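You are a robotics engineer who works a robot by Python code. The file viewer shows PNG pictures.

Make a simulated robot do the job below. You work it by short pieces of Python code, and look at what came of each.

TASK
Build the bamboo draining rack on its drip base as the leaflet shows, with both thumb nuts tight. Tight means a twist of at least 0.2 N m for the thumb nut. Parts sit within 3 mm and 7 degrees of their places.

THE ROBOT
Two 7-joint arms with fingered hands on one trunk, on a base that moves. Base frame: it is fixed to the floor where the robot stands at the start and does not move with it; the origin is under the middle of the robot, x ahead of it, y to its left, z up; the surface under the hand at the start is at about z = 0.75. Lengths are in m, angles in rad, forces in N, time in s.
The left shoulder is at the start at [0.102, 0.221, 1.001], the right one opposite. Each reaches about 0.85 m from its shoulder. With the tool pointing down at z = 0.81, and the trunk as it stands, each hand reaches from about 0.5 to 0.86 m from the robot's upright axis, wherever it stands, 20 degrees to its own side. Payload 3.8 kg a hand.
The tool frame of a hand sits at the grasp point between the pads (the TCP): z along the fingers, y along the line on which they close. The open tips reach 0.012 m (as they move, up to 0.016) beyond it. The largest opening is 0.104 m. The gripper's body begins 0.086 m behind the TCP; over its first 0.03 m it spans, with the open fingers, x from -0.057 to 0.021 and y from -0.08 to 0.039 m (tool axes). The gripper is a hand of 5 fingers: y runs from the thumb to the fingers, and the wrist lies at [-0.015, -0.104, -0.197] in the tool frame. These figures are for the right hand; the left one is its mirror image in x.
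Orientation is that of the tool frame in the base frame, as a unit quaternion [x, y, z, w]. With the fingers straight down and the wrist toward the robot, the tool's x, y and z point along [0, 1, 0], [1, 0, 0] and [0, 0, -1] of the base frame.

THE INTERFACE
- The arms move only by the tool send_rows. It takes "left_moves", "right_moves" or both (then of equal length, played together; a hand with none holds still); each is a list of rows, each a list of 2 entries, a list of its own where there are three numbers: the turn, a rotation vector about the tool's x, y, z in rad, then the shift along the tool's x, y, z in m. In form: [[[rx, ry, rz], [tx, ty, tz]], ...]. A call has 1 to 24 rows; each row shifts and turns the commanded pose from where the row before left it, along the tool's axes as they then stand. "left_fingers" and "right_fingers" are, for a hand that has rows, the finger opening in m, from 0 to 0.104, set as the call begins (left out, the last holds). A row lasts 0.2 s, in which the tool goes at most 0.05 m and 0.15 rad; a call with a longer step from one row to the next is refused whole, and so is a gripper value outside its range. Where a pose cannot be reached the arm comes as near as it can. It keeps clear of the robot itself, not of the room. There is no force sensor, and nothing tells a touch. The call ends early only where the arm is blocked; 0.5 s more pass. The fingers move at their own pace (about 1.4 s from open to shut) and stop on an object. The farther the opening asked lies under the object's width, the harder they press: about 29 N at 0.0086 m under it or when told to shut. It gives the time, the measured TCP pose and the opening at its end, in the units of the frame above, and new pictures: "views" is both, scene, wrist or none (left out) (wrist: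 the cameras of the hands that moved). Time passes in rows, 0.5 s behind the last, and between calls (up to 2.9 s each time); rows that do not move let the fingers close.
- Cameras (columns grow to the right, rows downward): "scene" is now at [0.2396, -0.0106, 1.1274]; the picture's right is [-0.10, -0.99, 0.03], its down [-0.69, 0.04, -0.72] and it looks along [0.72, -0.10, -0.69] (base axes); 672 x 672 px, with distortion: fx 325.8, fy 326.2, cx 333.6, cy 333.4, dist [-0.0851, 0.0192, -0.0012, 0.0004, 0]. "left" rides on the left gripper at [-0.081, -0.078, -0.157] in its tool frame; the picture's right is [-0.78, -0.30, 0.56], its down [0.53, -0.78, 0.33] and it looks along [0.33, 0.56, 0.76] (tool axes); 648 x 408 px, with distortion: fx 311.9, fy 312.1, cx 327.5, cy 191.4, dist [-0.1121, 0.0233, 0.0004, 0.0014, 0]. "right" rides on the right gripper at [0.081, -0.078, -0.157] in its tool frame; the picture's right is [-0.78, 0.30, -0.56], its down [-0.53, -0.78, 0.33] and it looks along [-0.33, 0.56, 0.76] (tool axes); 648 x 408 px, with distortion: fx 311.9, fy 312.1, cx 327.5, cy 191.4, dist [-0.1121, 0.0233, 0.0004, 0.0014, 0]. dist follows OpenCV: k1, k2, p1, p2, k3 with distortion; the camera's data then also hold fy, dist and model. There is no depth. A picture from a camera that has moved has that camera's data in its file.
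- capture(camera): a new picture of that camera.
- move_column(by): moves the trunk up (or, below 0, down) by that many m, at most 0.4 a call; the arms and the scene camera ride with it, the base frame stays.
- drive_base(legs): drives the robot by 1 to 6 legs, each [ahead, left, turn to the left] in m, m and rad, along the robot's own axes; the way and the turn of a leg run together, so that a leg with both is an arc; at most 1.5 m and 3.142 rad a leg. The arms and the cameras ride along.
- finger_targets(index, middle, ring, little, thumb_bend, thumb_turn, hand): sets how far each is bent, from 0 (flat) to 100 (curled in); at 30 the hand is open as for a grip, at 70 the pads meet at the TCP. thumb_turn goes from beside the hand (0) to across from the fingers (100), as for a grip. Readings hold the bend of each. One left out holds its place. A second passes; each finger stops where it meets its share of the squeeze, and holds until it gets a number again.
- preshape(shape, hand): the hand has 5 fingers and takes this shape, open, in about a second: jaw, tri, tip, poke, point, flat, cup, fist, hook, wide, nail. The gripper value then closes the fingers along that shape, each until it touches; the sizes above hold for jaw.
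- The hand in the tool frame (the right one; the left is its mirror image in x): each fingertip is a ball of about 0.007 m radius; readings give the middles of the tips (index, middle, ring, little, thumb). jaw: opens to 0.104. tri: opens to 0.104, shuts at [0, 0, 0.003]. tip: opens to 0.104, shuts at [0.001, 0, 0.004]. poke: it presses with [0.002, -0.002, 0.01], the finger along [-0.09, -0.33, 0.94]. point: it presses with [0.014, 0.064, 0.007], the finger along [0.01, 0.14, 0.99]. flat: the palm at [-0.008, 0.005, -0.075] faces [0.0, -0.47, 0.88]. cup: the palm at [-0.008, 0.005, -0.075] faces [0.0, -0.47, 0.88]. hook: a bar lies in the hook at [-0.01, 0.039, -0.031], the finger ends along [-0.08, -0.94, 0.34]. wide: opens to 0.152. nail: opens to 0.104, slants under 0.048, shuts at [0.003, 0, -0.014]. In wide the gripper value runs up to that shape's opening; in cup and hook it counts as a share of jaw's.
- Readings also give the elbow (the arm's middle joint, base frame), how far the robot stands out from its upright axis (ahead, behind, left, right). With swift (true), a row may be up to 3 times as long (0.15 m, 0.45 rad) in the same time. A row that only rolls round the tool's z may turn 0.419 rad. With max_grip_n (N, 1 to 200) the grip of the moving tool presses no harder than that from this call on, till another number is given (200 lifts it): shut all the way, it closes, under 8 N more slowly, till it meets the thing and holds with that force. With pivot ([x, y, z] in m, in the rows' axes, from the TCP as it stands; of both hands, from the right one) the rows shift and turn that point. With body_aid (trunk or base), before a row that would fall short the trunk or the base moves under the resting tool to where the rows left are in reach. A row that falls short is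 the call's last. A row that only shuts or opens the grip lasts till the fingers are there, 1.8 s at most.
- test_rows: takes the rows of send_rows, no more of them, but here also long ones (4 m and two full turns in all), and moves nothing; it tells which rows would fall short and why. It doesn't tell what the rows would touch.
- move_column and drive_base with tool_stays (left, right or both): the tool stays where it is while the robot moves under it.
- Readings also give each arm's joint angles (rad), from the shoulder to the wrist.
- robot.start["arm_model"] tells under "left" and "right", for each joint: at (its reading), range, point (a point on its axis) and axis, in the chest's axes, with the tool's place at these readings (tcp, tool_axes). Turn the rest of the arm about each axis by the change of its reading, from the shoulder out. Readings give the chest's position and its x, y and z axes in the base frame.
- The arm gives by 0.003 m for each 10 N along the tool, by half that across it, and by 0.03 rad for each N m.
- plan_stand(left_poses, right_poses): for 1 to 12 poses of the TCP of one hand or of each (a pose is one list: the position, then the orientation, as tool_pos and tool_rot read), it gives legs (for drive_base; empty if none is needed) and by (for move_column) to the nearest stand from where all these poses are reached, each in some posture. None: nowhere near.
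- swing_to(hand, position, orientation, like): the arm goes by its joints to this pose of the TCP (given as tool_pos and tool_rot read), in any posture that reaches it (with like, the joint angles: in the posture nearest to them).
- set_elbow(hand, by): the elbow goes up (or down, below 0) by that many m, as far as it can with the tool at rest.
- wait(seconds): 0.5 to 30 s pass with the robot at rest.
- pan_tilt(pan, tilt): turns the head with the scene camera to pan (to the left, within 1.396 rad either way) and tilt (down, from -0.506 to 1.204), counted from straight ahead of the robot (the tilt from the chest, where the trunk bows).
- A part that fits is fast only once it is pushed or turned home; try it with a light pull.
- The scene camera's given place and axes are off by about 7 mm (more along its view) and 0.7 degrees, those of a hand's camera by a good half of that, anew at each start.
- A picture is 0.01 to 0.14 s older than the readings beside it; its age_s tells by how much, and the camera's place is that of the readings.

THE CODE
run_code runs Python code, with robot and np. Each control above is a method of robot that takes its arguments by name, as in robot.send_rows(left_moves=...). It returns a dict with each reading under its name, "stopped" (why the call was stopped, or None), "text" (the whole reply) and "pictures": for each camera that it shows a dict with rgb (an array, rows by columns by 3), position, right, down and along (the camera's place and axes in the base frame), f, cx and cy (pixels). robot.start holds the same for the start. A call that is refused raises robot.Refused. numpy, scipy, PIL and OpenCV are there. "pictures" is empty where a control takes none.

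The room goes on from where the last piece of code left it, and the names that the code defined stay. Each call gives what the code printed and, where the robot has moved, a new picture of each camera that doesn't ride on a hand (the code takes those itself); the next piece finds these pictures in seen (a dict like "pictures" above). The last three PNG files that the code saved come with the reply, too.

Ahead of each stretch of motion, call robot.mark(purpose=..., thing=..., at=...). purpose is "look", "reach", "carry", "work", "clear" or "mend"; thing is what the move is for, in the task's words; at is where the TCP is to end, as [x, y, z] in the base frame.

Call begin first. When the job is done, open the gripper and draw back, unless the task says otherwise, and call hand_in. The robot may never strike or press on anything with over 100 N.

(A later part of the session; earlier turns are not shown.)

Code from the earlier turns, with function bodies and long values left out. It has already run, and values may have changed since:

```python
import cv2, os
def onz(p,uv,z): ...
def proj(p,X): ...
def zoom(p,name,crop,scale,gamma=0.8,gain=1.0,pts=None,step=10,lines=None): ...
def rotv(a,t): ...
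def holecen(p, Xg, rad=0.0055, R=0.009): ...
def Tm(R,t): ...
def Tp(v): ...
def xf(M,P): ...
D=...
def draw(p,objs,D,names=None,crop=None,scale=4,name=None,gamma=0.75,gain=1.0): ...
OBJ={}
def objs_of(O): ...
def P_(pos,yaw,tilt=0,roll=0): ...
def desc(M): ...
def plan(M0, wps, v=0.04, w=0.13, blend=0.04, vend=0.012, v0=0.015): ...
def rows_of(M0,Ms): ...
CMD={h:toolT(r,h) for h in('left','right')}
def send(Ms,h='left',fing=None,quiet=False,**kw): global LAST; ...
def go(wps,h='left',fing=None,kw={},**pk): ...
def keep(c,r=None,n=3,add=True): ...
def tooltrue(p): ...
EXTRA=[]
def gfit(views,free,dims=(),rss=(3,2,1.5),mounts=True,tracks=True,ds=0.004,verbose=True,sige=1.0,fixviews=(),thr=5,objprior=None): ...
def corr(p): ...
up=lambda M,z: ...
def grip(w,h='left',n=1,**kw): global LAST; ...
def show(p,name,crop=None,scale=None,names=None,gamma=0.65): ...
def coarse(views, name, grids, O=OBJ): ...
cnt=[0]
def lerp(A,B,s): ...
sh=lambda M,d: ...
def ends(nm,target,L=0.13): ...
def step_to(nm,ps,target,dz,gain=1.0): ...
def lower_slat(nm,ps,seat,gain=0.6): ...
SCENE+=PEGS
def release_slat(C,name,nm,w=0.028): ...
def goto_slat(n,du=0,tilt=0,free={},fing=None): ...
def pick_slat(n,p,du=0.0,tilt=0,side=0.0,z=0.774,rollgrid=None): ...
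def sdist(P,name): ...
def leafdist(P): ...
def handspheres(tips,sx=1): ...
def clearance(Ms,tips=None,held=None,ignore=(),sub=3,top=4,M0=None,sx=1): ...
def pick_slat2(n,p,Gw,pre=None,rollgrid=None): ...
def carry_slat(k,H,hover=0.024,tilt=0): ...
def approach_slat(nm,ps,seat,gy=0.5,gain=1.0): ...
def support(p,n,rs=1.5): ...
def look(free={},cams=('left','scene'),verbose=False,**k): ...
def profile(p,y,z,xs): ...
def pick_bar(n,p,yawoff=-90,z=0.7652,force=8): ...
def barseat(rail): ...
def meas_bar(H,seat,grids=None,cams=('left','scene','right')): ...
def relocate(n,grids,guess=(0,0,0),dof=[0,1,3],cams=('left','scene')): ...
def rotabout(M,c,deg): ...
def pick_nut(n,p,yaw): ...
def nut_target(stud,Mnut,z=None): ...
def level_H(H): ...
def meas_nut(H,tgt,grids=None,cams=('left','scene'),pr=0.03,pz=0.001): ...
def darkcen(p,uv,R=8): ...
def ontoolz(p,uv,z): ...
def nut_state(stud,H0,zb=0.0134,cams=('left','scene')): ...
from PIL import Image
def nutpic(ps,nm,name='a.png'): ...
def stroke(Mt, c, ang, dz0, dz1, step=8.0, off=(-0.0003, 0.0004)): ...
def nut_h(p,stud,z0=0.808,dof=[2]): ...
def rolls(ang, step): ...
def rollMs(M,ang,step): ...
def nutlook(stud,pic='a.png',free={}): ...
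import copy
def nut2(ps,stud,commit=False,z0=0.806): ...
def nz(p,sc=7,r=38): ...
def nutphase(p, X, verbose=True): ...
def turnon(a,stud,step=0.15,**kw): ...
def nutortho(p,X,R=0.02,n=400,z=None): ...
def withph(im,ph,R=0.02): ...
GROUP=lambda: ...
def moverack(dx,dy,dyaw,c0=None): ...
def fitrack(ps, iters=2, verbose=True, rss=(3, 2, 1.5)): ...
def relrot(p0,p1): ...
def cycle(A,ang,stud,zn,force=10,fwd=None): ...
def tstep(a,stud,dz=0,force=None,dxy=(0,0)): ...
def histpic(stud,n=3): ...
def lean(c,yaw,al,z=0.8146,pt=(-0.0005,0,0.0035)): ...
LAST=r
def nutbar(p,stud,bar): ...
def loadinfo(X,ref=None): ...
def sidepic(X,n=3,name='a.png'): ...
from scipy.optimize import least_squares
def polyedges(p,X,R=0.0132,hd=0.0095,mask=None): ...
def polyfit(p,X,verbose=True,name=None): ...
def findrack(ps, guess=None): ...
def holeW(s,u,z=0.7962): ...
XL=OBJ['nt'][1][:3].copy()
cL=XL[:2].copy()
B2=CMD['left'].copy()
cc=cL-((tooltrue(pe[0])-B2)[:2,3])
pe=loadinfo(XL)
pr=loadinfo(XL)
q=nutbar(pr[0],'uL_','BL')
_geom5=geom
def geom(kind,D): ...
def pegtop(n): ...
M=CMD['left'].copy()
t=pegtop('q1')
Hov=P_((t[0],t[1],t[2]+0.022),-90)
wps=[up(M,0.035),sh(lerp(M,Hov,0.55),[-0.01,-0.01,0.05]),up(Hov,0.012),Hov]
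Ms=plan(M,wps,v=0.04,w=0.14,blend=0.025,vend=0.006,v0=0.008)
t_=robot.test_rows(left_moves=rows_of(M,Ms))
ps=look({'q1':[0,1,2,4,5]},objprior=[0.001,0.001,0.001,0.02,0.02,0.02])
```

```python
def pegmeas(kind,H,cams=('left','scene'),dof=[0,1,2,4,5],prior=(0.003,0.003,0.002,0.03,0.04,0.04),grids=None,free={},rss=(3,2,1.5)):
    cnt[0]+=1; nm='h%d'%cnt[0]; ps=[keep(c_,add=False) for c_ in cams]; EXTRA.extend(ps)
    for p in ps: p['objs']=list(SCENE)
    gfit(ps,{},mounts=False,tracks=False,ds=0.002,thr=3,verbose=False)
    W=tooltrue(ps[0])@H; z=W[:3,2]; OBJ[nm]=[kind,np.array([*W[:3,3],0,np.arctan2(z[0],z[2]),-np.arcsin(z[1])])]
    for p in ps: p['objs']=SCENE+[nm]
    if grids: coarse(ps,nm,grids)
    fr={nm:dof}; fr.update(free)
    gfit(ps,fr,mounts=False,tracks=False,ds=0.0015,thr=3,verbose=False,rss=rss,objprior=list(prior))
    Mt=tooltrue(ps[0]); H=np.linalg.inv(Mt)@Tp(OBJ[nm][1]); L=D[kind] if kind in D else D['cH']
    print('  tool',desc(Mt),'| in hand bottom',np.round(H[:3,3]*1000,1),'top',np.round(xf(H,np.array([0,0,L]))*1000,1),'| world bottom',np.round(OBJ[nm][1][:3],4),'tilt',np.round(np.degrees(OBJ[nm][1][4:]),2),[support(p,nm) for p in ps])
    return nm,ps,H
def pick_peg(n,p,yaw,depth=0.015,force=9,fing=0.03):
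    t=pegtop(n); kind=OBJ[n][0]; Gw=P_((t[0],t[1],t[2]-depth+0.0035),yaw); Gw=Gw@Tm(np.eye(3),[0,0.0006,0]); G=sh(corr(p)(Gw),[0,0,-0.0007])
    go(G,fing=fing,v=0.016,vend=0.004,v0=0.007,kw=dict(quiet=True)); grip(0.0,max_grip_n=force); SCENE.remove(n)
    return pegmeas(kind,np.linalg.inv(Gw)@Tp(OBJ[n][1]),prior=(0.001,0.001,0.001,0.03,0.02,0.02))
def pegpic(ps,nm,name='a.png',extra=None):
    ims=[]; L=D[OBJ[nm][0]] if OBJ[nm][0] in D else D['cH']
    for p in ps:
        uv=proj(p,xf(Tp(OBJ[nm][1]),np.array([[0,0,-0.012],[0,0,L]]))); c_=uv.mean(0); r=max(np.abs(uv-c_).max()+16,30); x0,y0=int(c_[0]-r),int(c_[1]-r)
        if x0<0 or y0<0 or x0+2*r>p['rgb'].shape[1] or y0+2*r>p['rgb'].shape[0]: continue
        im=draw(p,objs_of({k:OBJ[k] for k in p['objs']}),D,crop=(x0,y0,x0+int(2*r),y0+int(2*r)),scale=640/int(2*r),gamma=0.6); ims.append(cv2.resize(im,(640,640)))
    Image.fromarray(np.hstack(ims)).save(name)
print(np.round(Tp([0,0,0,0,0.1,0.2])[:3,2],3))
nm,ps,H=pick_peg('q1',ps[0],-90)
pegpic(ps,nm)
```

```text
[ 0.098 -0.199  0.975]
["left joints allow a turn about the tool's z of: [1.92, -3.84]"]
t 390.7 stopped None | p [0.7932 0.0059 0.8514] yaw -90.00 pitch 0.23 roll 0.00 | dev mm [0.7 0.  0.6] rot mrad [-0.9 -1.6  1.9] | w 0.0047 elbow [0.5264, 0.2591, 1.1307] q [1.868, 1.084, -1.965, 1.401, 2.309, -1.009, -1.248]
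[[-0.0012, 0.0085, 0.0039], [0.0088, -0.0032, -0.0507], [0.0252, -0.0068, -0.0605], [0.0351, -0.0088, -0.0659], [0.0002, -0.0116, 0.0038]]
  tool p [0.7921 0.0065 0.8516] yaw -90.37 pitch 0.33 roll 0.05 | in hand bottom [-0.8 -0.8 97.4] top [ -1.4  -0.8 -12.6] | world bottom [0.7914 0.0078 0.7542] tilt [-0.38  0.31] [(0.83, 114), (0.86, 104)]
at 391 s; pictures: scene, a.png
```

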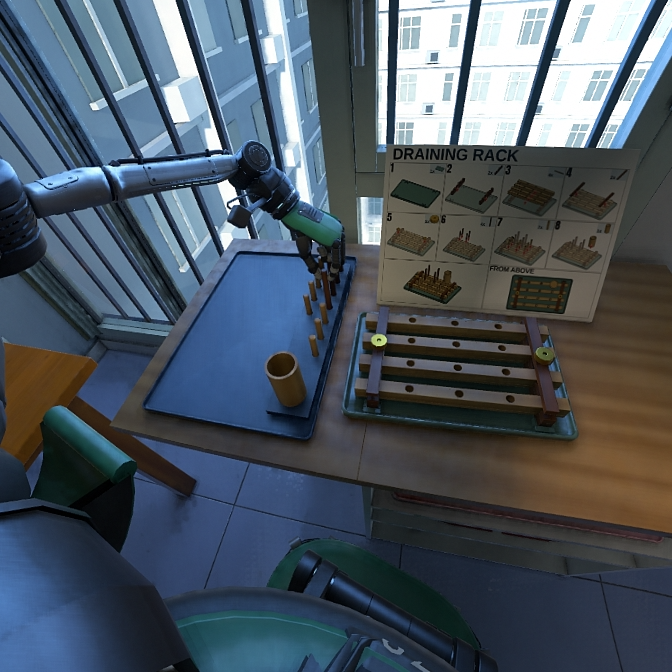

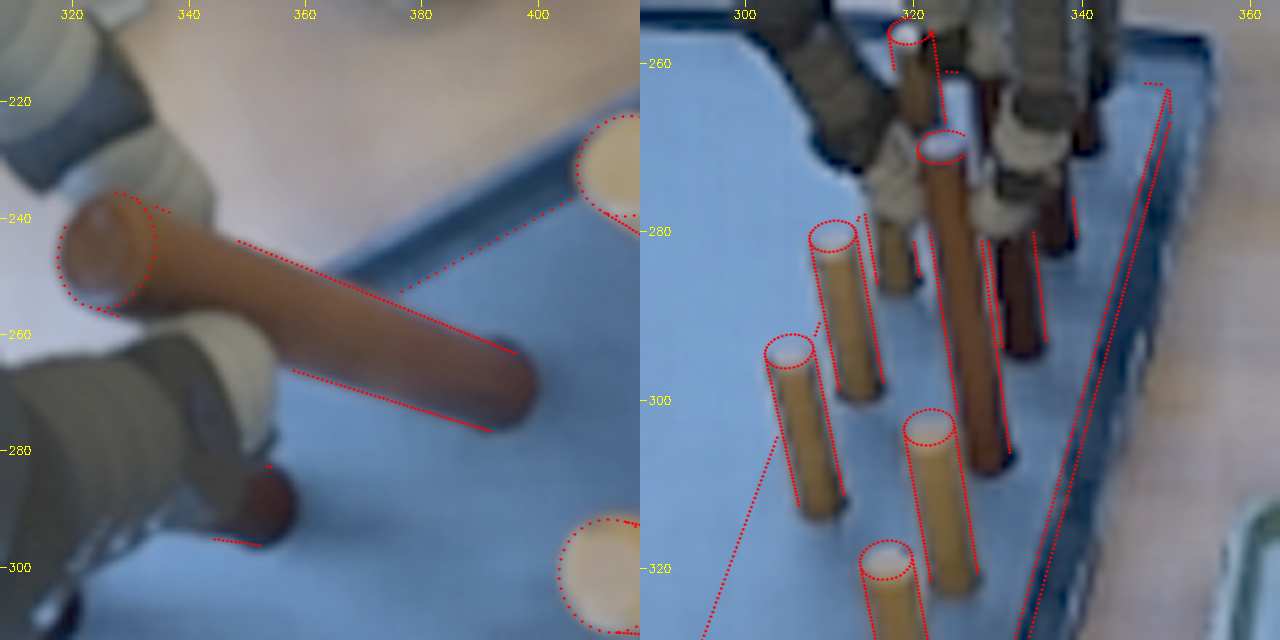

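```python
def pegpose(H,X,yaw):
    # tool pose (true) that holds the peg upright with its lower end at X
    R=P_((0,0,0),yaw)[:3,:3]; a=R@H[:3,2]; ax=np.cross(a,[0,0,1.]); s=np.linalg.norm(ax)
    if s>1e-9: R=rotv(ax/s,np.arcsin(s))@R
    return Tm(R,np.array(X)-R@H[:3,3])
def carry_peg(kind,H,hole,yaw,zc=0.835,dz=0.006,lift=0.03,via=None,run=True):
    M=CMD['left'].copy(); T_=sh(pegpose(H,hole+[0,0,dz],yaw),[-0.0003,0.0003,-0.0013]); zt=zc+H[2,3]
    a=up(M,lift); b=lerp(M,T_,0.15); b[2,3]=zt; c_=lerp(M,T_,0.88); c_[2,3]=zt
    wps=[a,b]+(via or [])+[c_,up(T_,0.012),T_]
    Ms=plan(M,wps,v=0.04,w=0.14,blend=0.018,vend=0.004,v0=0.007)
    o=clearance(Ms[2:],held=(kind,H),top=5,ignore=())
    if run:
        robot.mark(purpose='carry',thing='long peg' if kind=='PL' else 'short peg',at=[float(v) for v in (T_[:3,3]-[0,0,dz+0.012])]); send(Ms)
    return Ms
def pegoff(nm,hole):
    W=Tp(OBJ[nm][1]); b=W[:3,3]; z=W[:3,2]; at=b+z*(hole[2]-b[2])/z[2] if b[2]<hole[2] else b
    off=np.r_[at[:2]-hole[:2],b[2]-hole[2]]; print('   lower end - hole mm',np.round(off*1000,2)); return off
tgt=('S3',0.0); hole=holeW(*tgt); print(hole)
Ms=carry_peg('PL',H,hole,-90)
nm,ps,H=pegmeas('PL',H,cams=('left','scene','right'),free={'S3':[0,1,3]}); hole=holeW(*tgt); off=pegoff(nm,hole)
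pegpic(ps,nm)
```

```text
[ 0.748  -0.2351  0.7962]
  clearance mm [(5.7, 'S3', 'held', 1.0), (31.1, 'p3', 'held', 0.0), (31.4, 'BL', 'held', 0.3), (33.3, 'S2', 'held', 1.0), (37.7, 'q2', 'held', 0.0)]
["left joints allow a turn about the tool's z of: [1.222, -0.698]"]
t 393.6 stopped None | p [ 0.7508 -0.235   0.8982] yaw -90.11 pitch -0.11 roll -0.34 | dev mm [ 1.7  0.6 -0.1] rot mrad [-2.3  0.4 -2. ] | w 0.0056 elbow [0.5869, 0.1348, 1.1645] q [1.955, 0.6, -1.957, 1.426, 2.218, -0.803, -0.724]
  tool p [ 0.7497 -0.2351  0.8975] yaw -90.11 pitch -0.62 roll -0.38 | in hand bottom [-1.5 -4.  96.7] top [ -1.6   0.  -13.3] | world bottom [ 0.7476 -0.2322  0.8008] tilt [0.29 1.45] [(0.89, 146), (0.96, 140), (0.97, 109)]
   lower end - hole mm [-0.26  2.97  4.59]
at 394 s; pictures: scene, a.png
```

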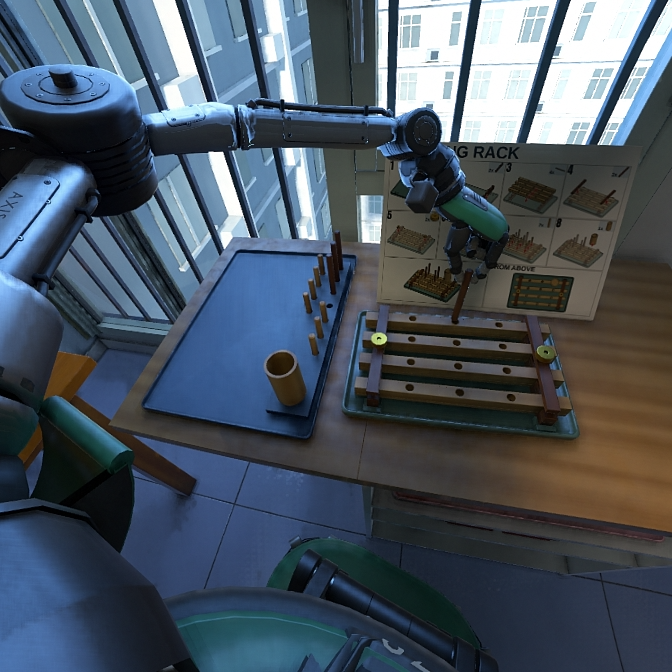

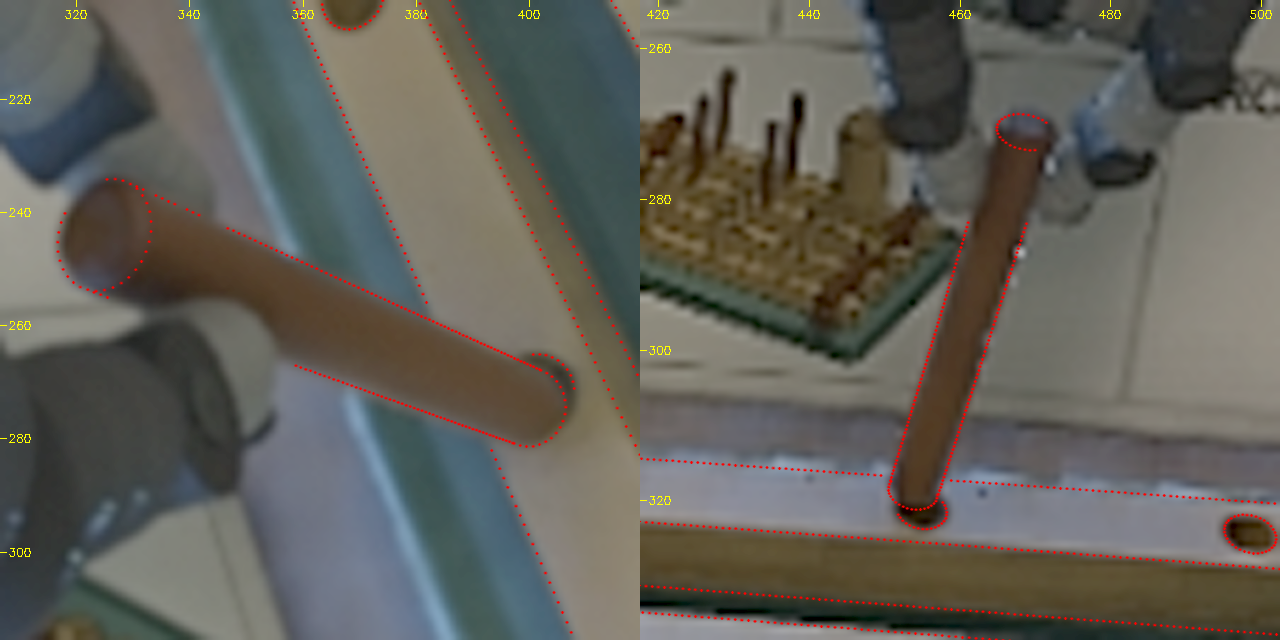

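```python
def align(kind,H,ps,hole,yaw,dz=0.002,cams=('left','scene','right')):
    C=corr(ps[0])(pegpose(H,hole+[0,0,dz],yaw))
    go(C,v=0.004,w=0.03,vend=0.002,v0=0.002,kw=dict(quiet=True))
    nm,ps,H=pegmeas(kind,H,cams=cams); return nm,ps,H,pegoff(nm,hole)
nm,ps,H,off=align('PL',H,ps,hole,-90)
pegpic(ps,nm)
```

```text
["left joints allow a turn about the tool's z of: [1.222, -0.524]"]
  tool p [ 0.7485 -0.2353  0.8954] yaw -89.80 pitch -1.94 roll -0.01 | in hand bottom [-2.  -4.4 98.6] top [ -0.8   0.5 -11.3] | world bottom [ 0.7465 -0.2342  0.7967] tilt [0.66 0.62] [(0.87, 141), (0.92, 142), (0.93, 112)]
   lower end - hole mm [-1.33  1.02  0.54]
at 394 s; pictures: scene, a.png
```

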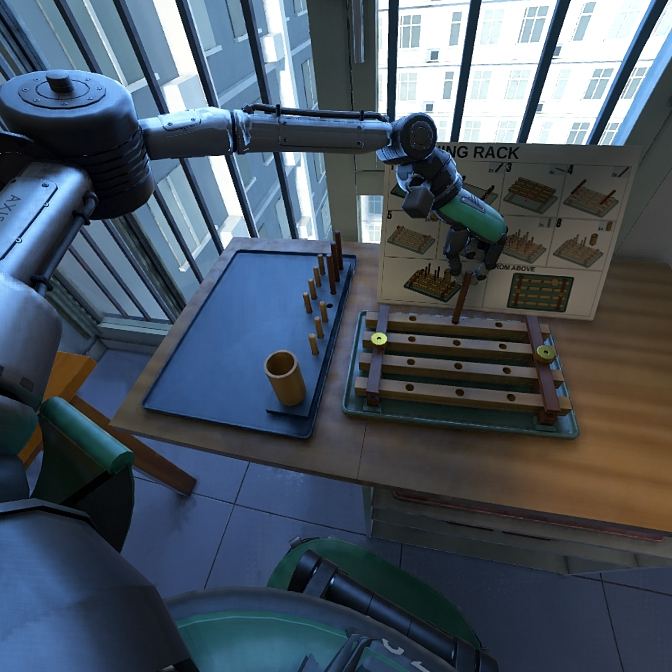

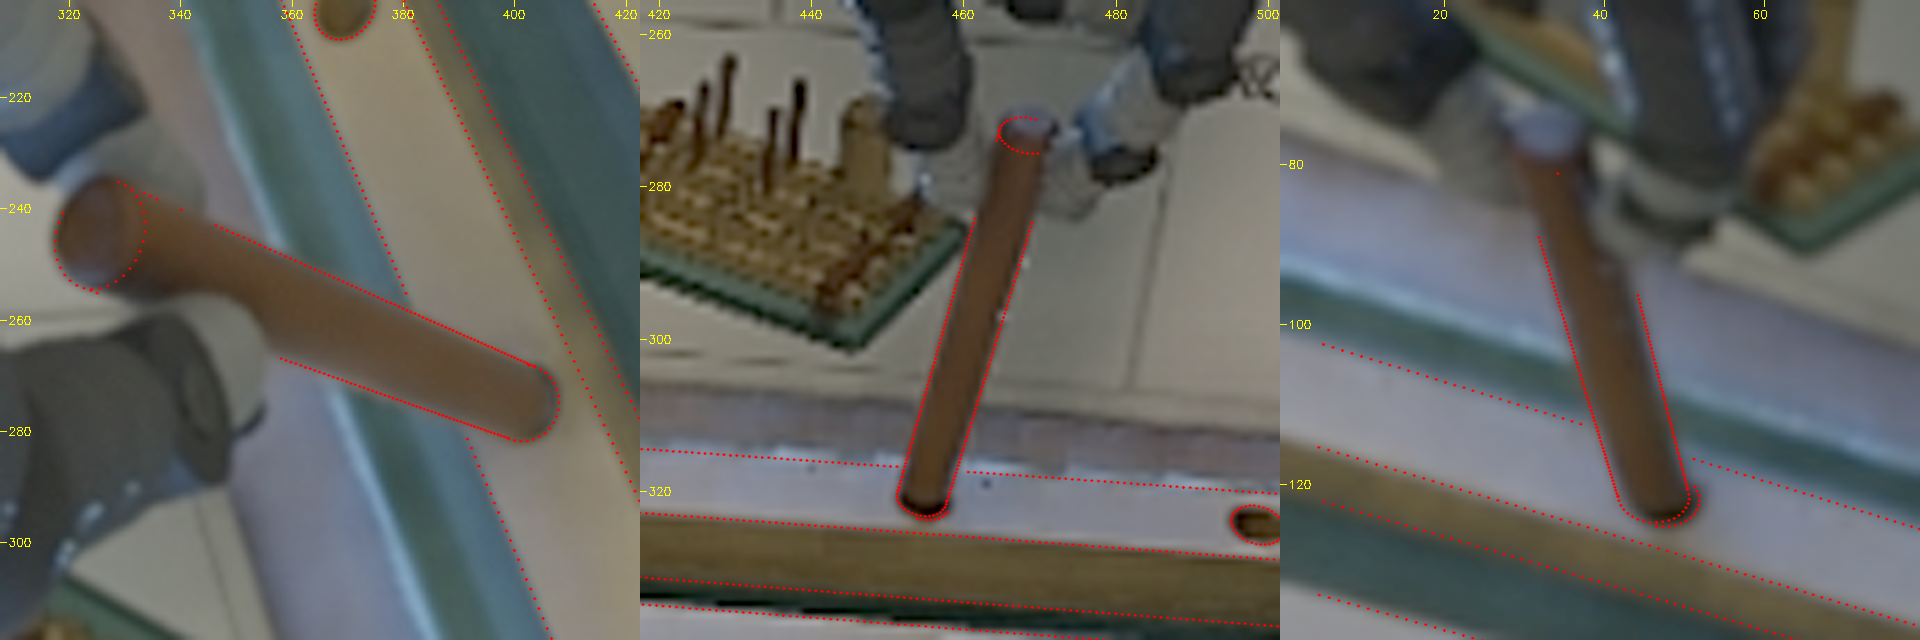

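```python
D['nobot']=0
def geom(kind,D):
    if kind in('PL','PS'):
        L=D[kind]; r=D['pR']; ch=0.0009
        E=[('C',(0,0,L-ch),r),('S',(0,0,0.006),(0,0,L-0.002),r)]
        if not D['nobot']: E.append(('C',(0,0,ch),r))
        return E,[],[((0,0),r,ch,L-ch)]
    return _geom5(kind,D)
D['nobot']=1
H[2,3]=0.097
nm,ps,H=pegmeas('PL',H,cams=('left','scene','right'),prior=(0.003,0.003,0.0007,0.03,0.04,0.04)); off=pegoff(nm,hole)
pegpic(ps,nm)
```

```text
tool p [ 0.7485 -0.2353  0.8955] yaw -89.80 pitch -1.92 roll -0.00 | in hand bottom [-1.7 -4.3 97.2] top [ -1.3   0.3 -12.7] | world bottom [ 0.7468 -0.2343  0.7982] tilt [0.22 0.47] [(0.87, 125), (0.93, 122), (1.0, 90)]
   lower end - hole mm [-1.03  0.93  1.97]
at 394 s; pictures: a.png
```

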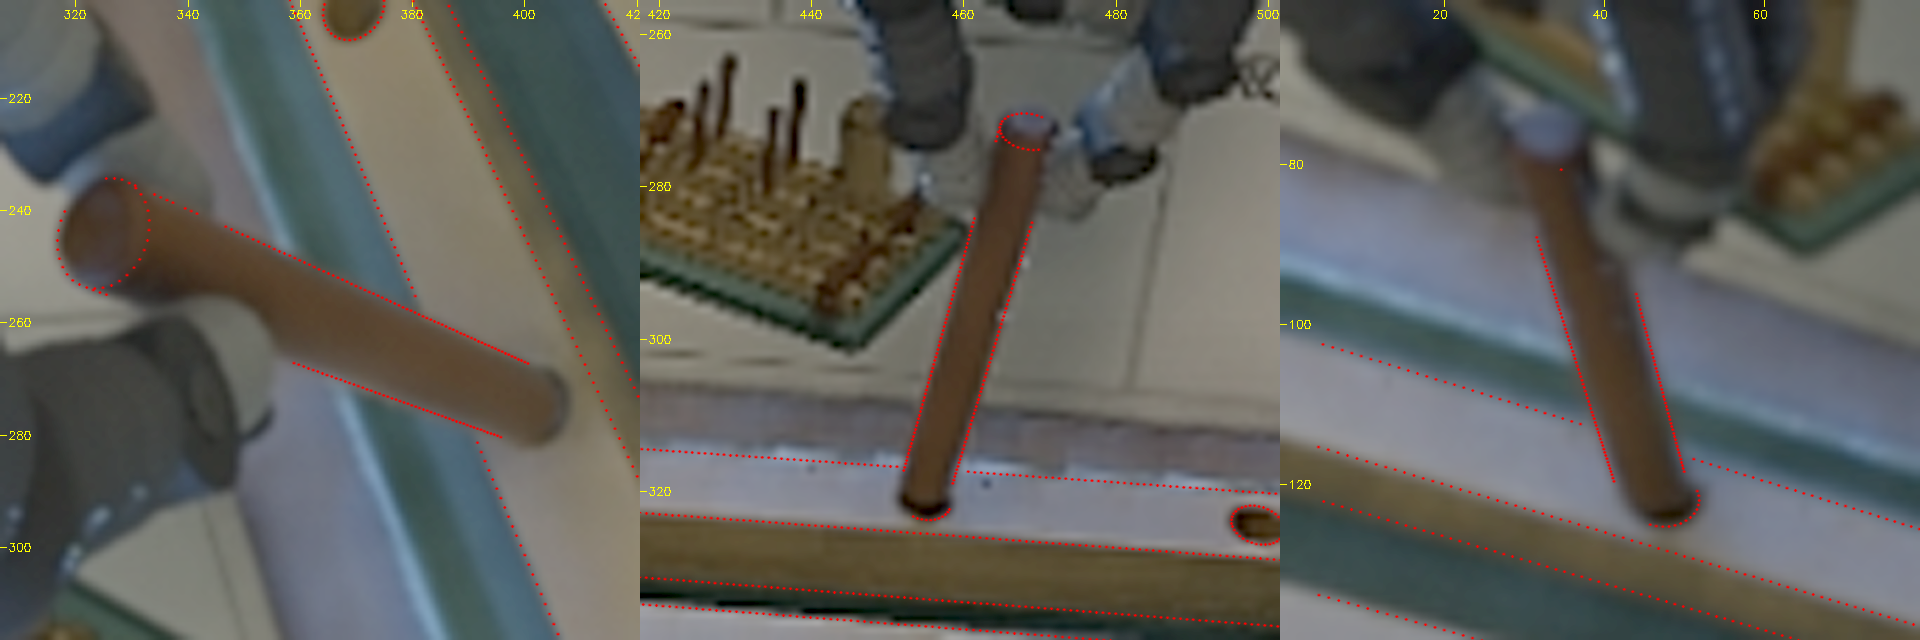

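```python
C1=sh(CMD['left'],[-off[0],-off[1],-0.0003]); C2=sh(C1,[0,0,-0.0068])
send([C1]+plan(C1,[C2],v=0.002,vend=0.002,v0=0.001),quiet=True)
nm,ps,H=pegmeas('PL',H,cams=('left','scene','right'),prior=(0.003,0.003,0.002,0.03,0.04,0.04)); off=pegoff(nm,hole)
print('true-cmd',np.round((tooltrue(ps[0])-CMD['left'])[:3,3]*1000,1),LAST['left_fingertips'])
pegpic(ps,nm)
```

```text
["left joints allow a turn about the tool's z of: [1.222, -0.524]"]
  tool p [ 0.75   -0.2374  0.8884] yaw -89.85 pitch -1.84 roll -0.14 | in hand bottom [-2.7 -4.8 96.7] top [ -1.5  -0.2 -13.2] | world bottom [ 0.7471 -0.2357  0.7916] tilt [0.73 0.58] [(0.83, 125), (0.97, 118), (1.0, 86)]
   lower end - hole mm [-0.68 -0.61 -4.63]
true-cmd [ 0.1 -0.4 -0.3] [[-0.0015, 0.0089, 0.0036], [0.0088, -0.0018, -0.0579], [0.0249, -0.0052, -0.0662], [0.0371, -0.0064, -0.0702], [-0.0003, -0.0115, 0.0029]]
at 396 s; pictures: scene, a.png
```

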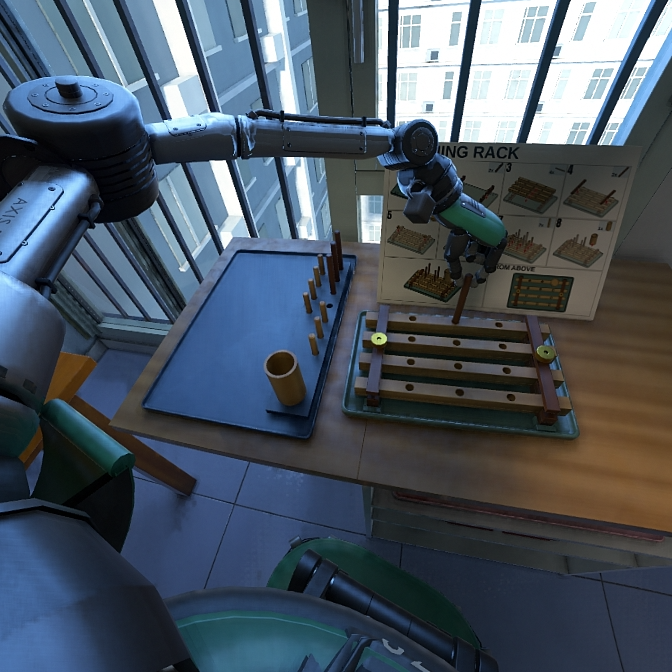

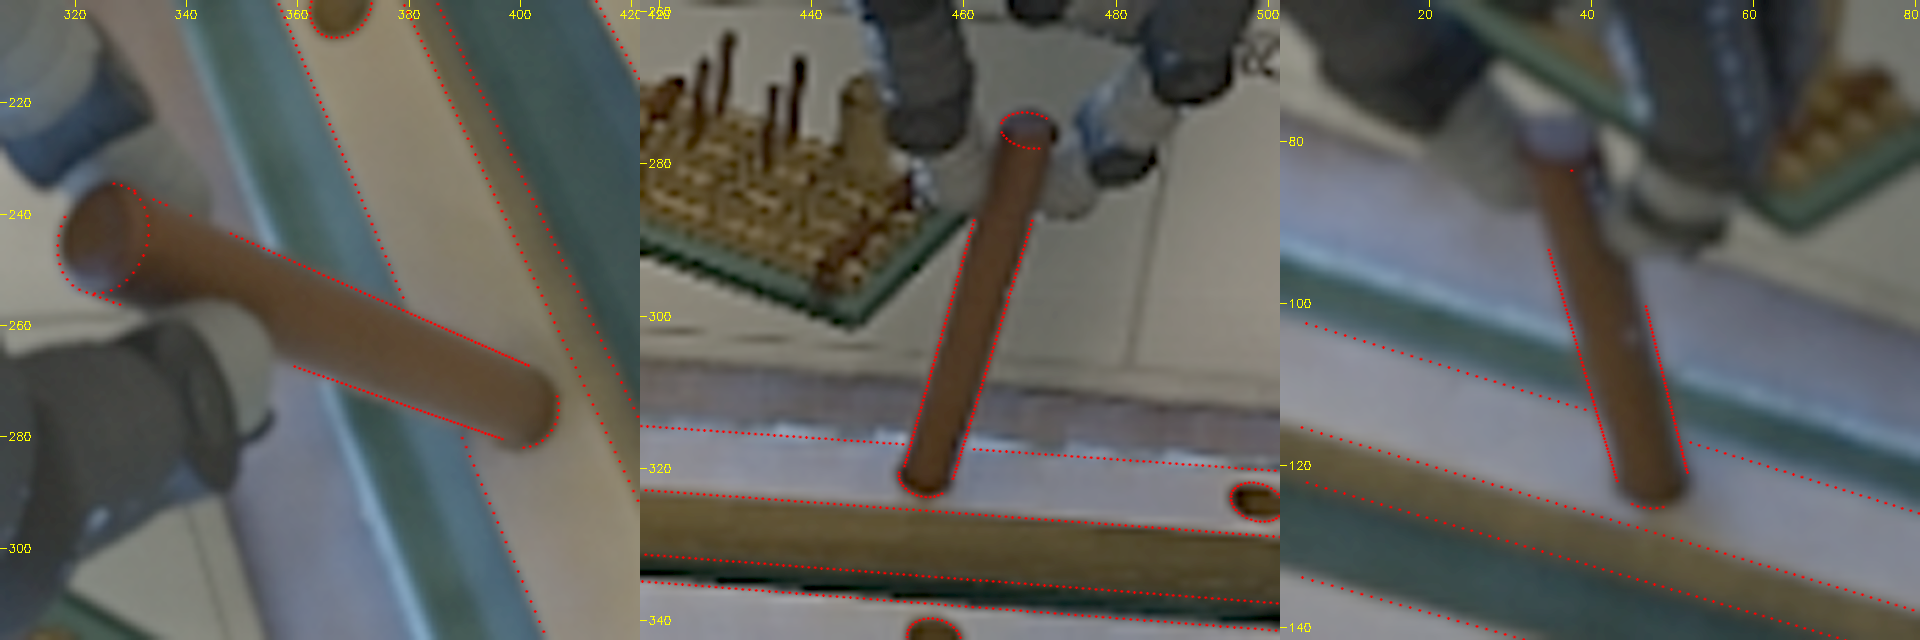

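```python
def pushinfo(kind,H,hole,cams=('left','scene','right'),pz=0.003):
    nm,ps,H=pegmeas(kind,H,cams=cams,prior=(0.003,0.003,pz,0.03,0.04,0.04)); off=pegoff(nm,hole)
    print('   true-cmd',np.round((tooltrue(ps[0])-CMD['left'])[:3,3]*1000,1),np.round(np.array(LAST['left_fingertips'])[[0,4]]*1000,1).tolist()); return nm,ps,H,off
robot.mark(purpose='work',thing='long peg',at=[float(v) for v in (CMD['left'][:3,3]-[0,0,0.009])])
C2=sh(CMD['left'],[-0.0006,0.0012,-0.009])
go(C2,v=0.003,vend=0.002,v0=0.002,kw=dict(quiet=True))
nm,ps,H,off=pushinfo('PL',H,hole)
pegpic(ps,nm)
```

```text
["left joints allow a turn about the tool's z of: [1.222, -0.524]"]
  tool p [ 0.7488 -0.2356  0.8799] yaw -89.77 pitch -1.90 roll -0.02 | in hand bottom [-2.  -3.5 97.5] top [ -1.3  -0.3 -12.4] | world bottom [ 0.7468 -0.2354  0.7823] tilt [ 0.35 -0.25] [(0.82, 116), (0.92, 114), (0.98, 81)]
   lower end - hole mm [ -0.94  -0.13 -13.87]
   true-cmd [-0.5  0.2  0.3] [[-1.5, 8.9, 3.6], [-0.3, -11.5, 2.9]]
at 397 s; pictures: scene, a.png
```

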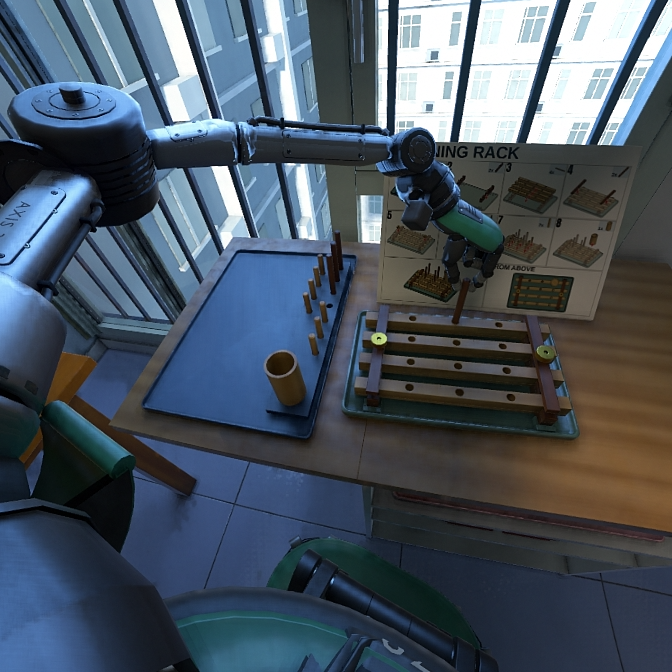

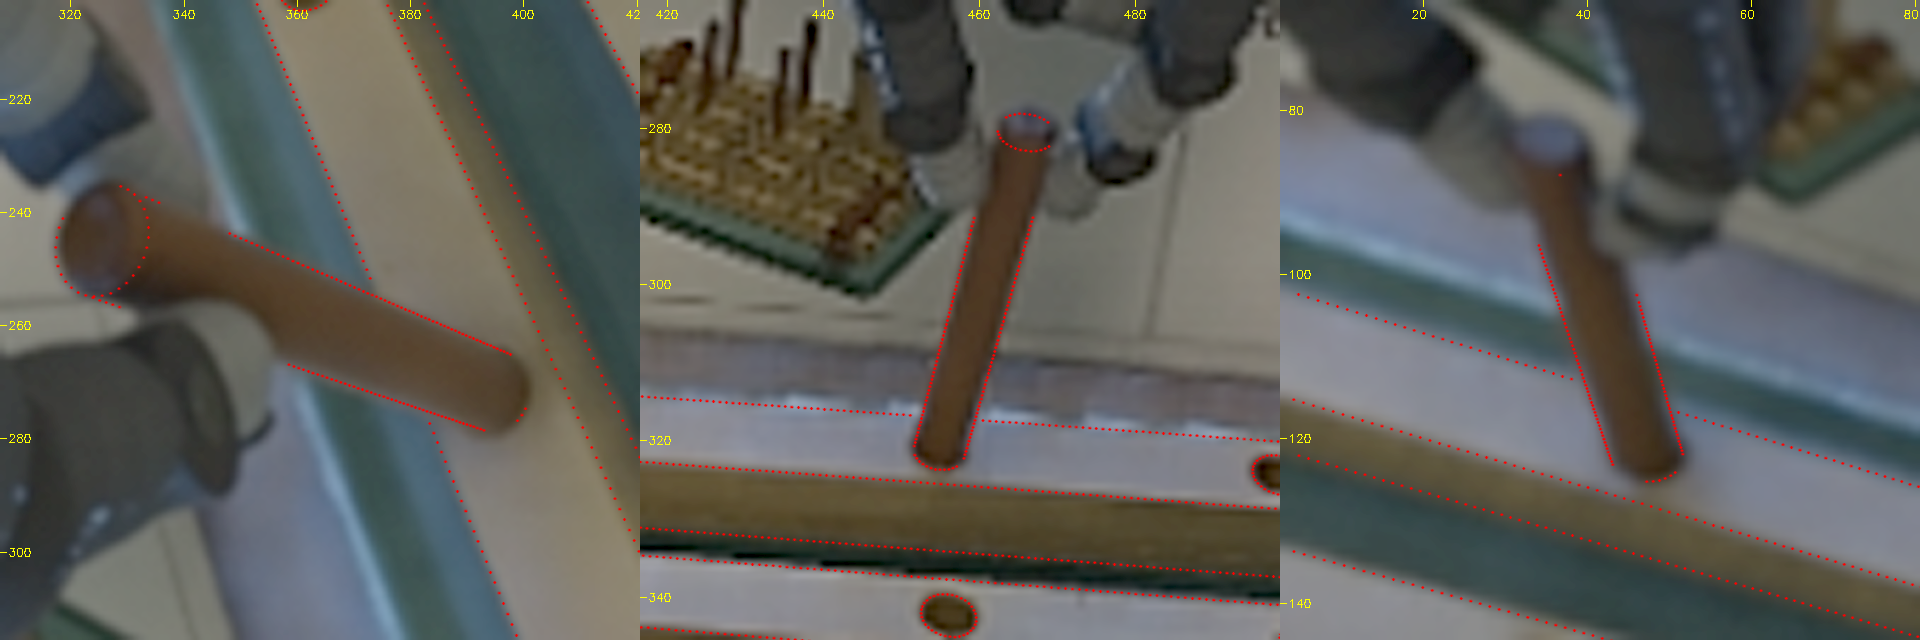

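```python
C2=sh(CMD['left'],[0,0,-0.007])
go(C2,v=0.003,vend=0.002,v0=0.002,kw=dict(quiet=True))
nm,ps,H,off=pushinfo('PL',H,hole)
pegpic(ps,nm)
```

```text
["left joints allow a turn about the tool's z of: [1.222, -0.524]"]
  tool p [ 0.7489 -0.237   0.8751] yaw -89.68 pitch -2.05 roll 0.04 | in hand bottom [-2.2 -5.1 94.9] top [ -2.5  -0.3 -15. ] | world bottom [ 0.7468 -0.2354  0.78  ] tilt [-0.2   0.44] [(0.84, 117), (1.0, 108), (0.99, 78)]
   lower end - hole mm [ -1.1   -0.3  -16.15]
   true-cmd [-0.3 -1.2  2.4] [[-1.5, 8.9, 3.6], [-0.3, -11.5, 2.9]]
at 398 s; pictures: scene, a.png
```

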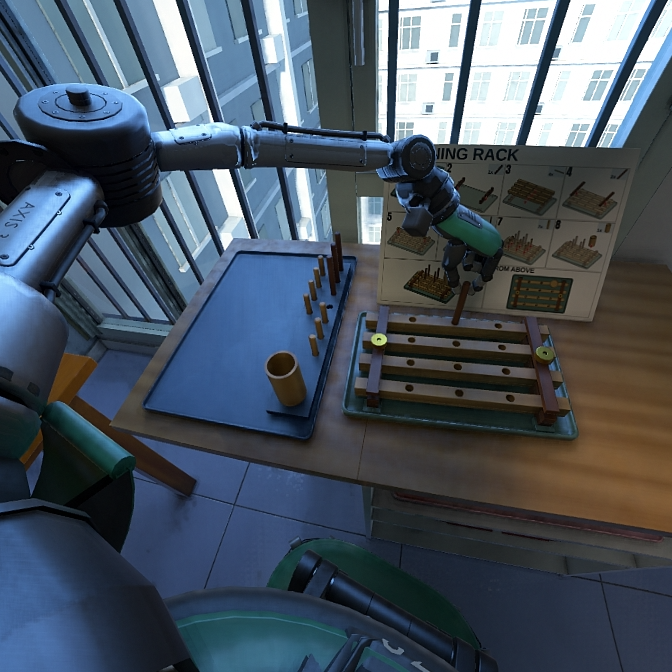

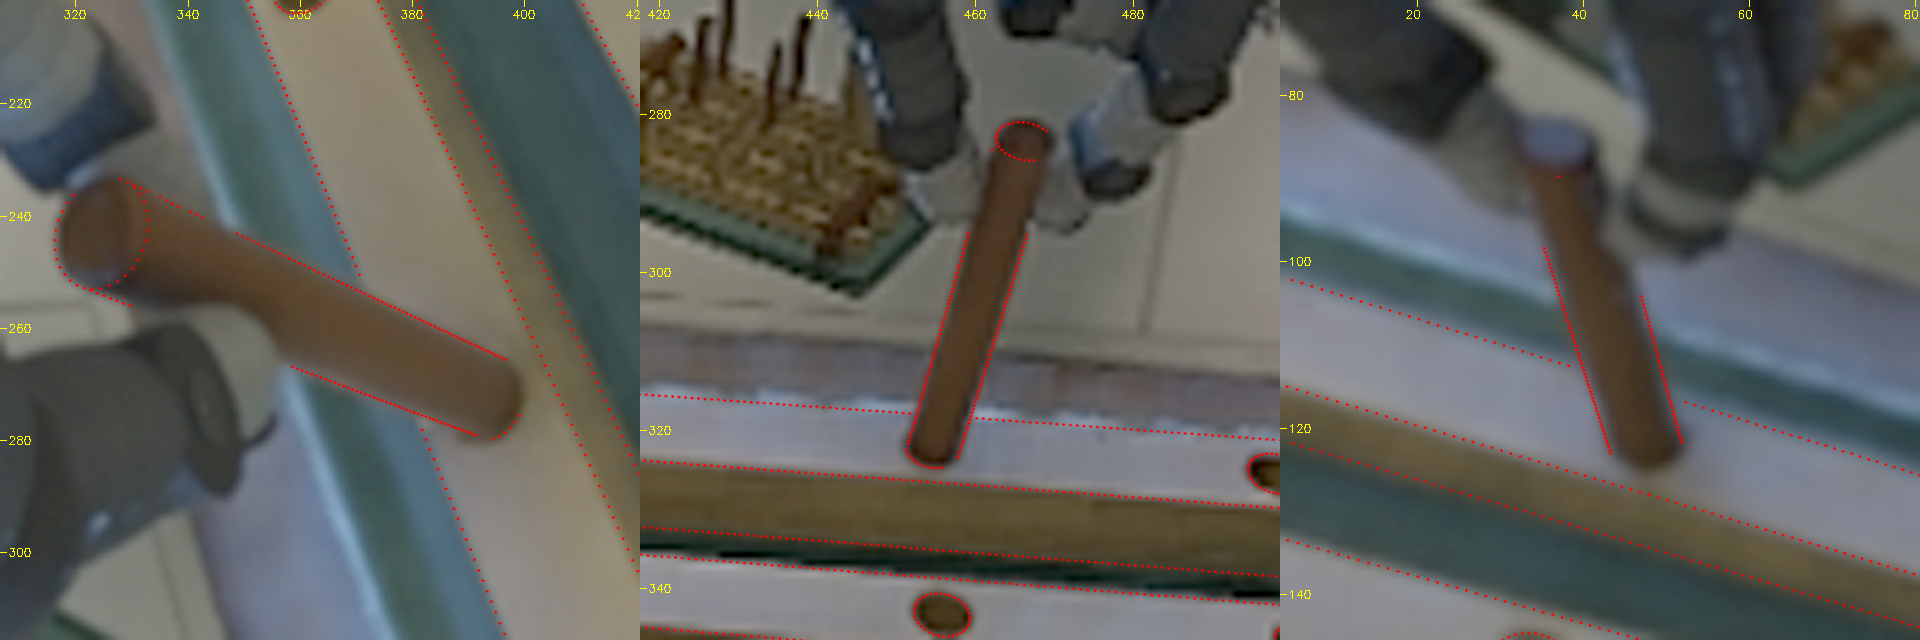

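```python
M=CMD['left'].copy()
send([M,M,up(M,-0.002),up(M,-0.004),up(M,-0.0055)],fing=0.0,max_grip_n=22,quiet=True)
nm,ps,H,off=pushinfo('PL',H,hole)
pegpic(ps,nm)
```

```text
["left joints allow a turn about the tool's z of: [1.222, -0.524]"]
  tool p [ 0.7504 -0.2367  0.868 ] yaw -89.78 pitch -1.87 roll -0.01 | in hand bottom [-3.4 -4.  87.7] top [-10.6  -3.2 -22. ] | world bottom [ 0.7471 -0.2356  0.7802] tilt [-3.79 -1.47] [(0.56, 122), (0.97, 120), (0.83, 105)]
   lower end - hole mm [ -1.81  -0.02 -16.03]
   true-cmd [ 1.2 -0.9  0.8] [[-2.5, 3.9, 3.0], [0.6, -2.0, 0.9]]
at 399 s; pictures: scene, a.png
```

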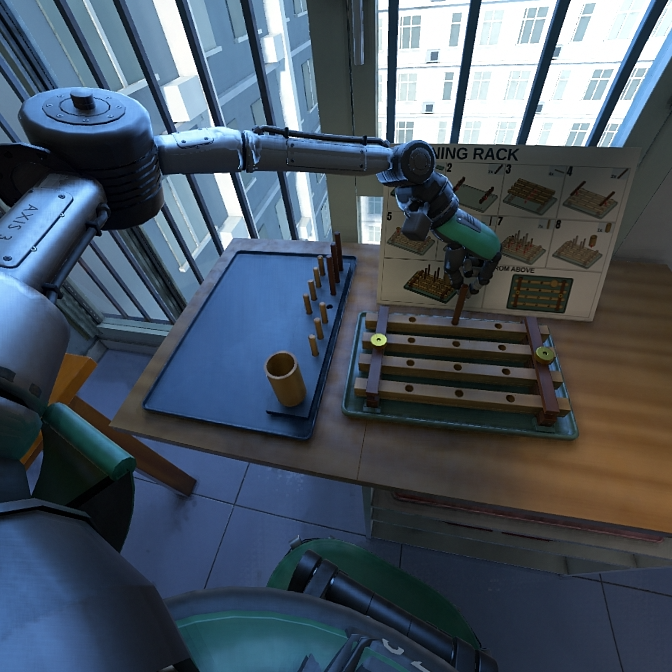

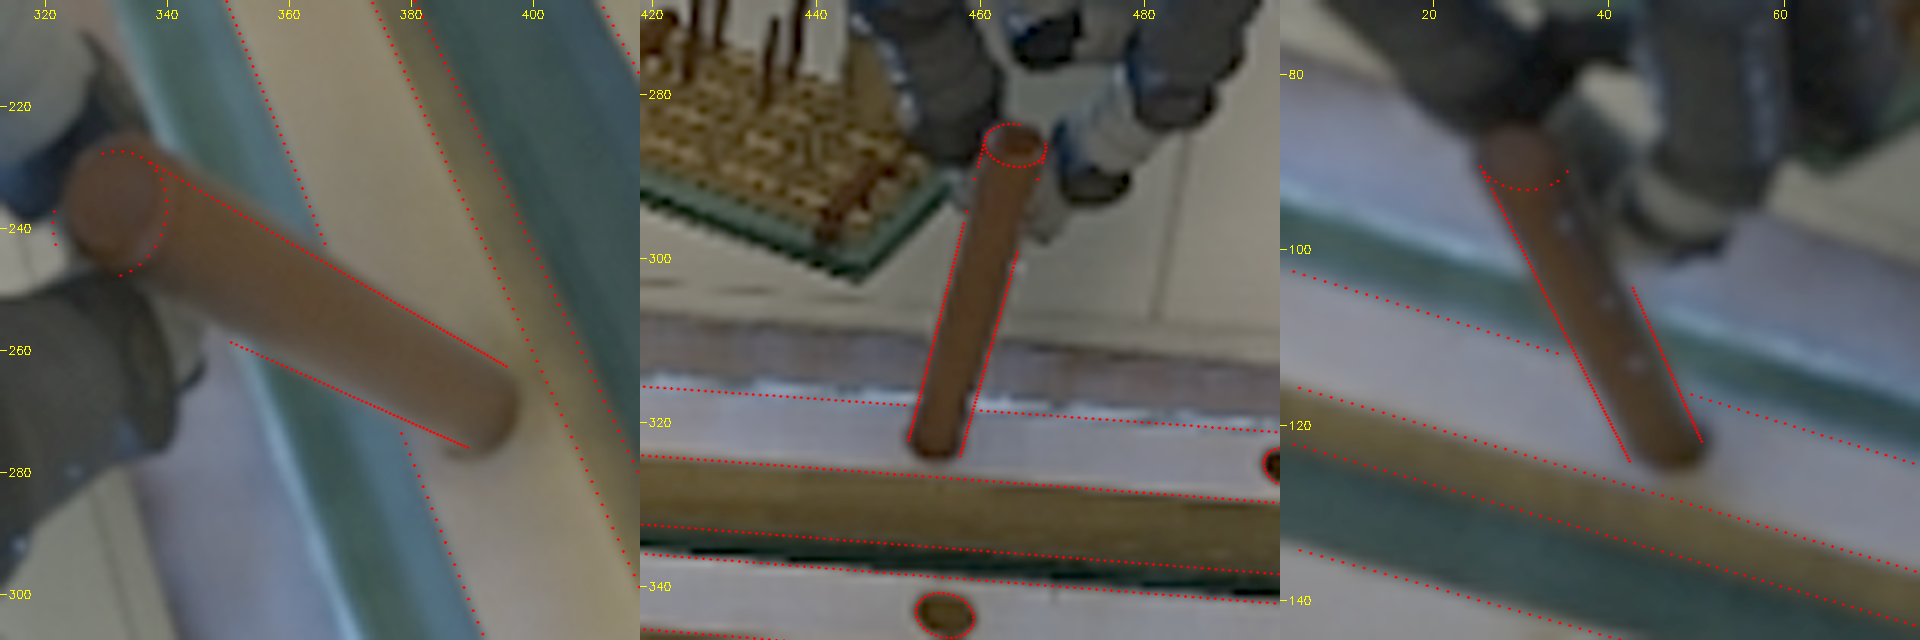

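```python
cand=[p for p in EXTRA if p['cam']=='left' and abs(p['r']['time']-335.9)<0.2][0]
cur=copy.deepcopy({n:OBJ[n] for n in GROUP()})
ims=[]
for px_ in ((612,268),(600,378),(448,240),(430,326)):
    Xh=np.array(onz(cand,px_,0.7962)); uv,rad=holecen(cand,Xh,R=0.008); Xh=np.array(onz(cand,uv,0.7962)); th=np.linspace(0,2*np.pi,40)
    ln=[proj(cand,np.c_[Xh[0]+0.0058*np.cos(th),Xh[1]+0.0058*np.sin(th),np.full(40,0.7962-d)]) for d in (0.0,0.016)]
    a=zoom(cand,None,(int(uv[0])-26,int(uv[1])-22,int(uv[0])+22,int(uv[1])+22),8,gamma=0.5,gain=1.3,step=0); b=zoom(cand,None,(int(uv[0])-26,int(uv[1])-22,int(uv[0])+22,int(uv[1])+22),8,gamma=0.5,gain=1.3,lines=ln,step=0)
    ims.append(np.vstack([cv2.resize(a,(384,352)),cv2.resize(b,(384,352))])); print(px_,rad,Xh,cand['position'])
Image.fromarray(np.hstack(ims)).save('a.png')
```

```text
(612, 268) 0.0060187285 [ 0.6643 -0.2283  0.7962] [ 0.6931 -0.2515  0.9707]
Traceback (most recent call last):
  File "code157", line 5, in <module>
    Xh=np.array(onz(cand,px_,0.7962)); uv,rad=holecen(cand,Xh,R=0.008); Xh=np.array(onz(cand,uv,0.7962)); th=np.linspace(0,2*np.pi,40)
                                       ^^^^^^
TypeError: cannot unpack non-iterable NoneType object
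at 399 s; pictures: none, as the robot has not moved
```

```python
ims=[]
for px_ in ((612,268),(448,240),(430,326),(618,170)):
    Xh=np.array(onz(cand,px_,0.7962)); r_=holecen(cand,Xh,R=0.0075)
    if r_ is None: continue
    uv,rad=r_; Xh=np.array(onz(cand,uv,0.7962)); th=np.linspace(0,2*np.pi,40)
    ln=[proj(cand,np.c_[Xh[0]+0.0058*np.cos(th),Xh[1]+0.0058*np.sin(th),np.full(40,0.7962-d)]) for d in (0.0,0.016)]
    cr=(int(uv[0])-26,int(uv[1])-22,int(uv[0])+22,int(uv[1])+22)
    a=zoom(cand,None,cr,8,gamma=0.7,gain=2.0,step=0); b=zoom(cand,None,cr,8,gamma=0.7,gain=2.0,lines=ln,step=0)
    ims.append(np.vstack([cv2.resize(a,(384,352)),cv2.resize(b,(384,352))])); print(px_,rad,Xh)
Image.fromarray(np.hstack(ims)).save('a.png')
```

```text
(612, 268) 0.0059346715 [ 0.6643 -0.2282  0.7962]
(448, 240) 0.0055589657 [ 0.6614 -0.3026  0.7962]
(430, 326) 0.0060084825 [ 0.7085 -0.3048  0.7962]
(618, 170) 0.005769532 [ 0.6169 -0.2262  0.7962]
at 399 s; pictures: a.png
```

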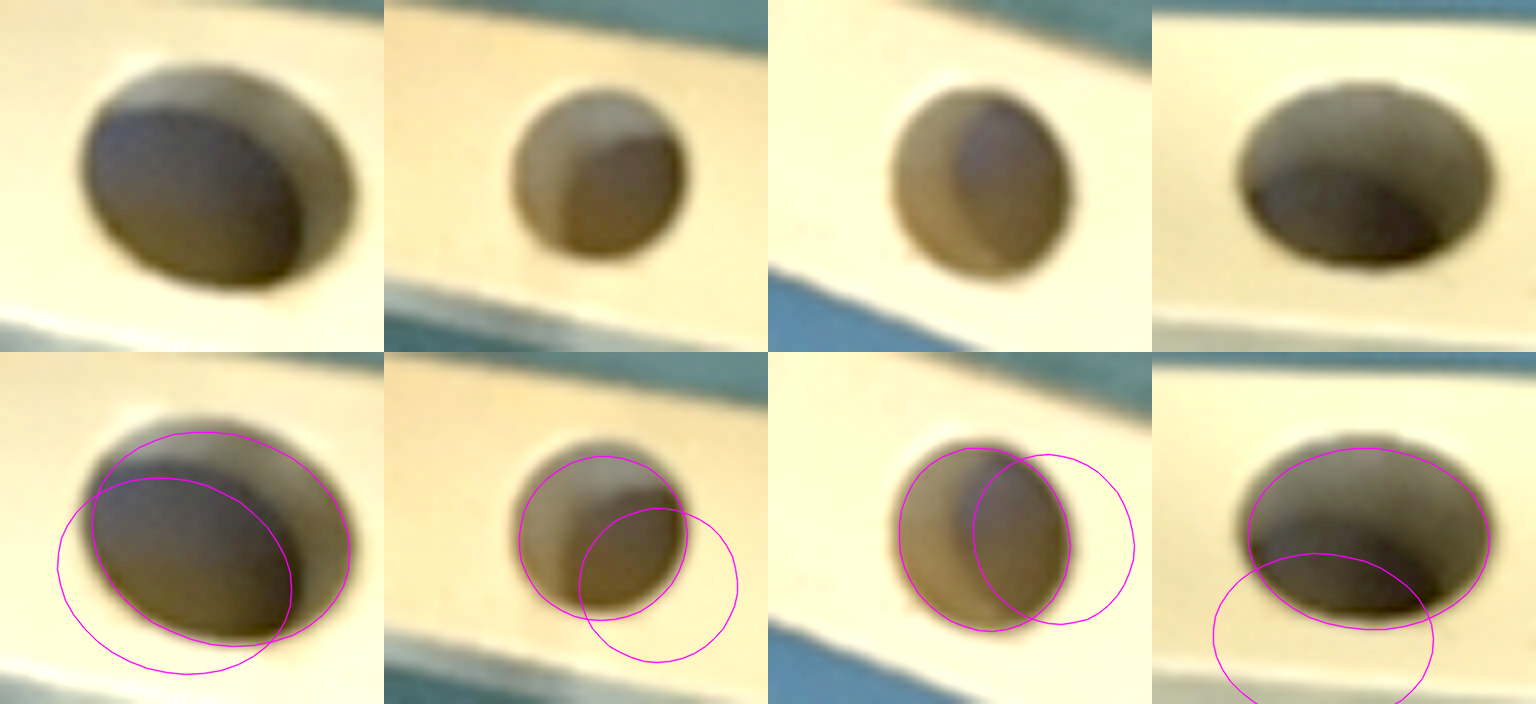

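```python
def circedge(p,c_,z,r0,dr,angs):
    r=np.arange(r0-dr,r0+dr,0.00005); th=np.radians(angs); P=np.stack([c_[0]+np.cos(th)[:,None]*r,c_[1]+np.sin(th)[:,None]*r,np.full((len(th),len(r)),z)],-1)
    uv=proj(p,P.reshape(-1,3)).astype(np.float32).reshape(len(th),len(r),2); v=cv2.remap(p['rgb'].astype(np.float32).sum(-1),uv[...,0],uv[...,1],cv2.INTER_CUBIC)
    g=v[:,10:]-v[:,:-10]; k=g.argmax(1); rr=r[5:-5][k]; return np.c_[c_[0]+np.cos(th)*rr,c_[1]+np.sin(th)*rr],g.max(1)
for px_ in ((612,268),(448,240),(430,326),(618,170)):
    Xh=np.array(onz(cand,px_,0.7962)); Xh=np.array(onz(cand,holecen(cand,Xh,R=0.0075)[0],0.7962))
    P,g=circedge(cand,Xh,0.7962,0.0063,0.0013,np.arange(0,360,10.)); r=least_squares(lambda x:np.hypot(*(P-x[:2]).T)-x[2],[*Xh[:2],0.006],loss='cauchy',f_scale=0.0002); c_=r.x[:2]; R_=r.x[2]
    cam=np.array(cand['position']); az=np.degrees(np.arctan2(c_[1]-cam[1],c_[0]-cam[0])); sc=[]
    for d in np.arange(0.008,0.022,0.00025):
        th=np.radians(az+np.arange(-35,36,5.)); f=lambda R:cv2.remap(cand['rgb'].astype(np.float32).sum(-1),*[a.astype(np.float32)[None] for a in proj(cand,np.c_[c_[0]+R*np.cos(th),c_[1]+R*np.sin(th),np.full(len(th),0.7962-d)]).T],cv2.INTER_CUBIC).mean()
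        sc.append((f(R_+0.0003)-f(R_-0.0003),d))
    print(px_,'rim radius %.2f'%(R_*1000),'depth %.1f'%(max(sc)[1]*1000))
```

```text
(612, 268) rim radius 6.24 depth 14.0
(448, 240) rim radius 6.18 depth 13.5
(430, 326) rim radius 6.22 depth 13.0
(618, 170) rim radius 6.17 depth 12.0
at 399 s; pictures: none, as the robot has not moved
```

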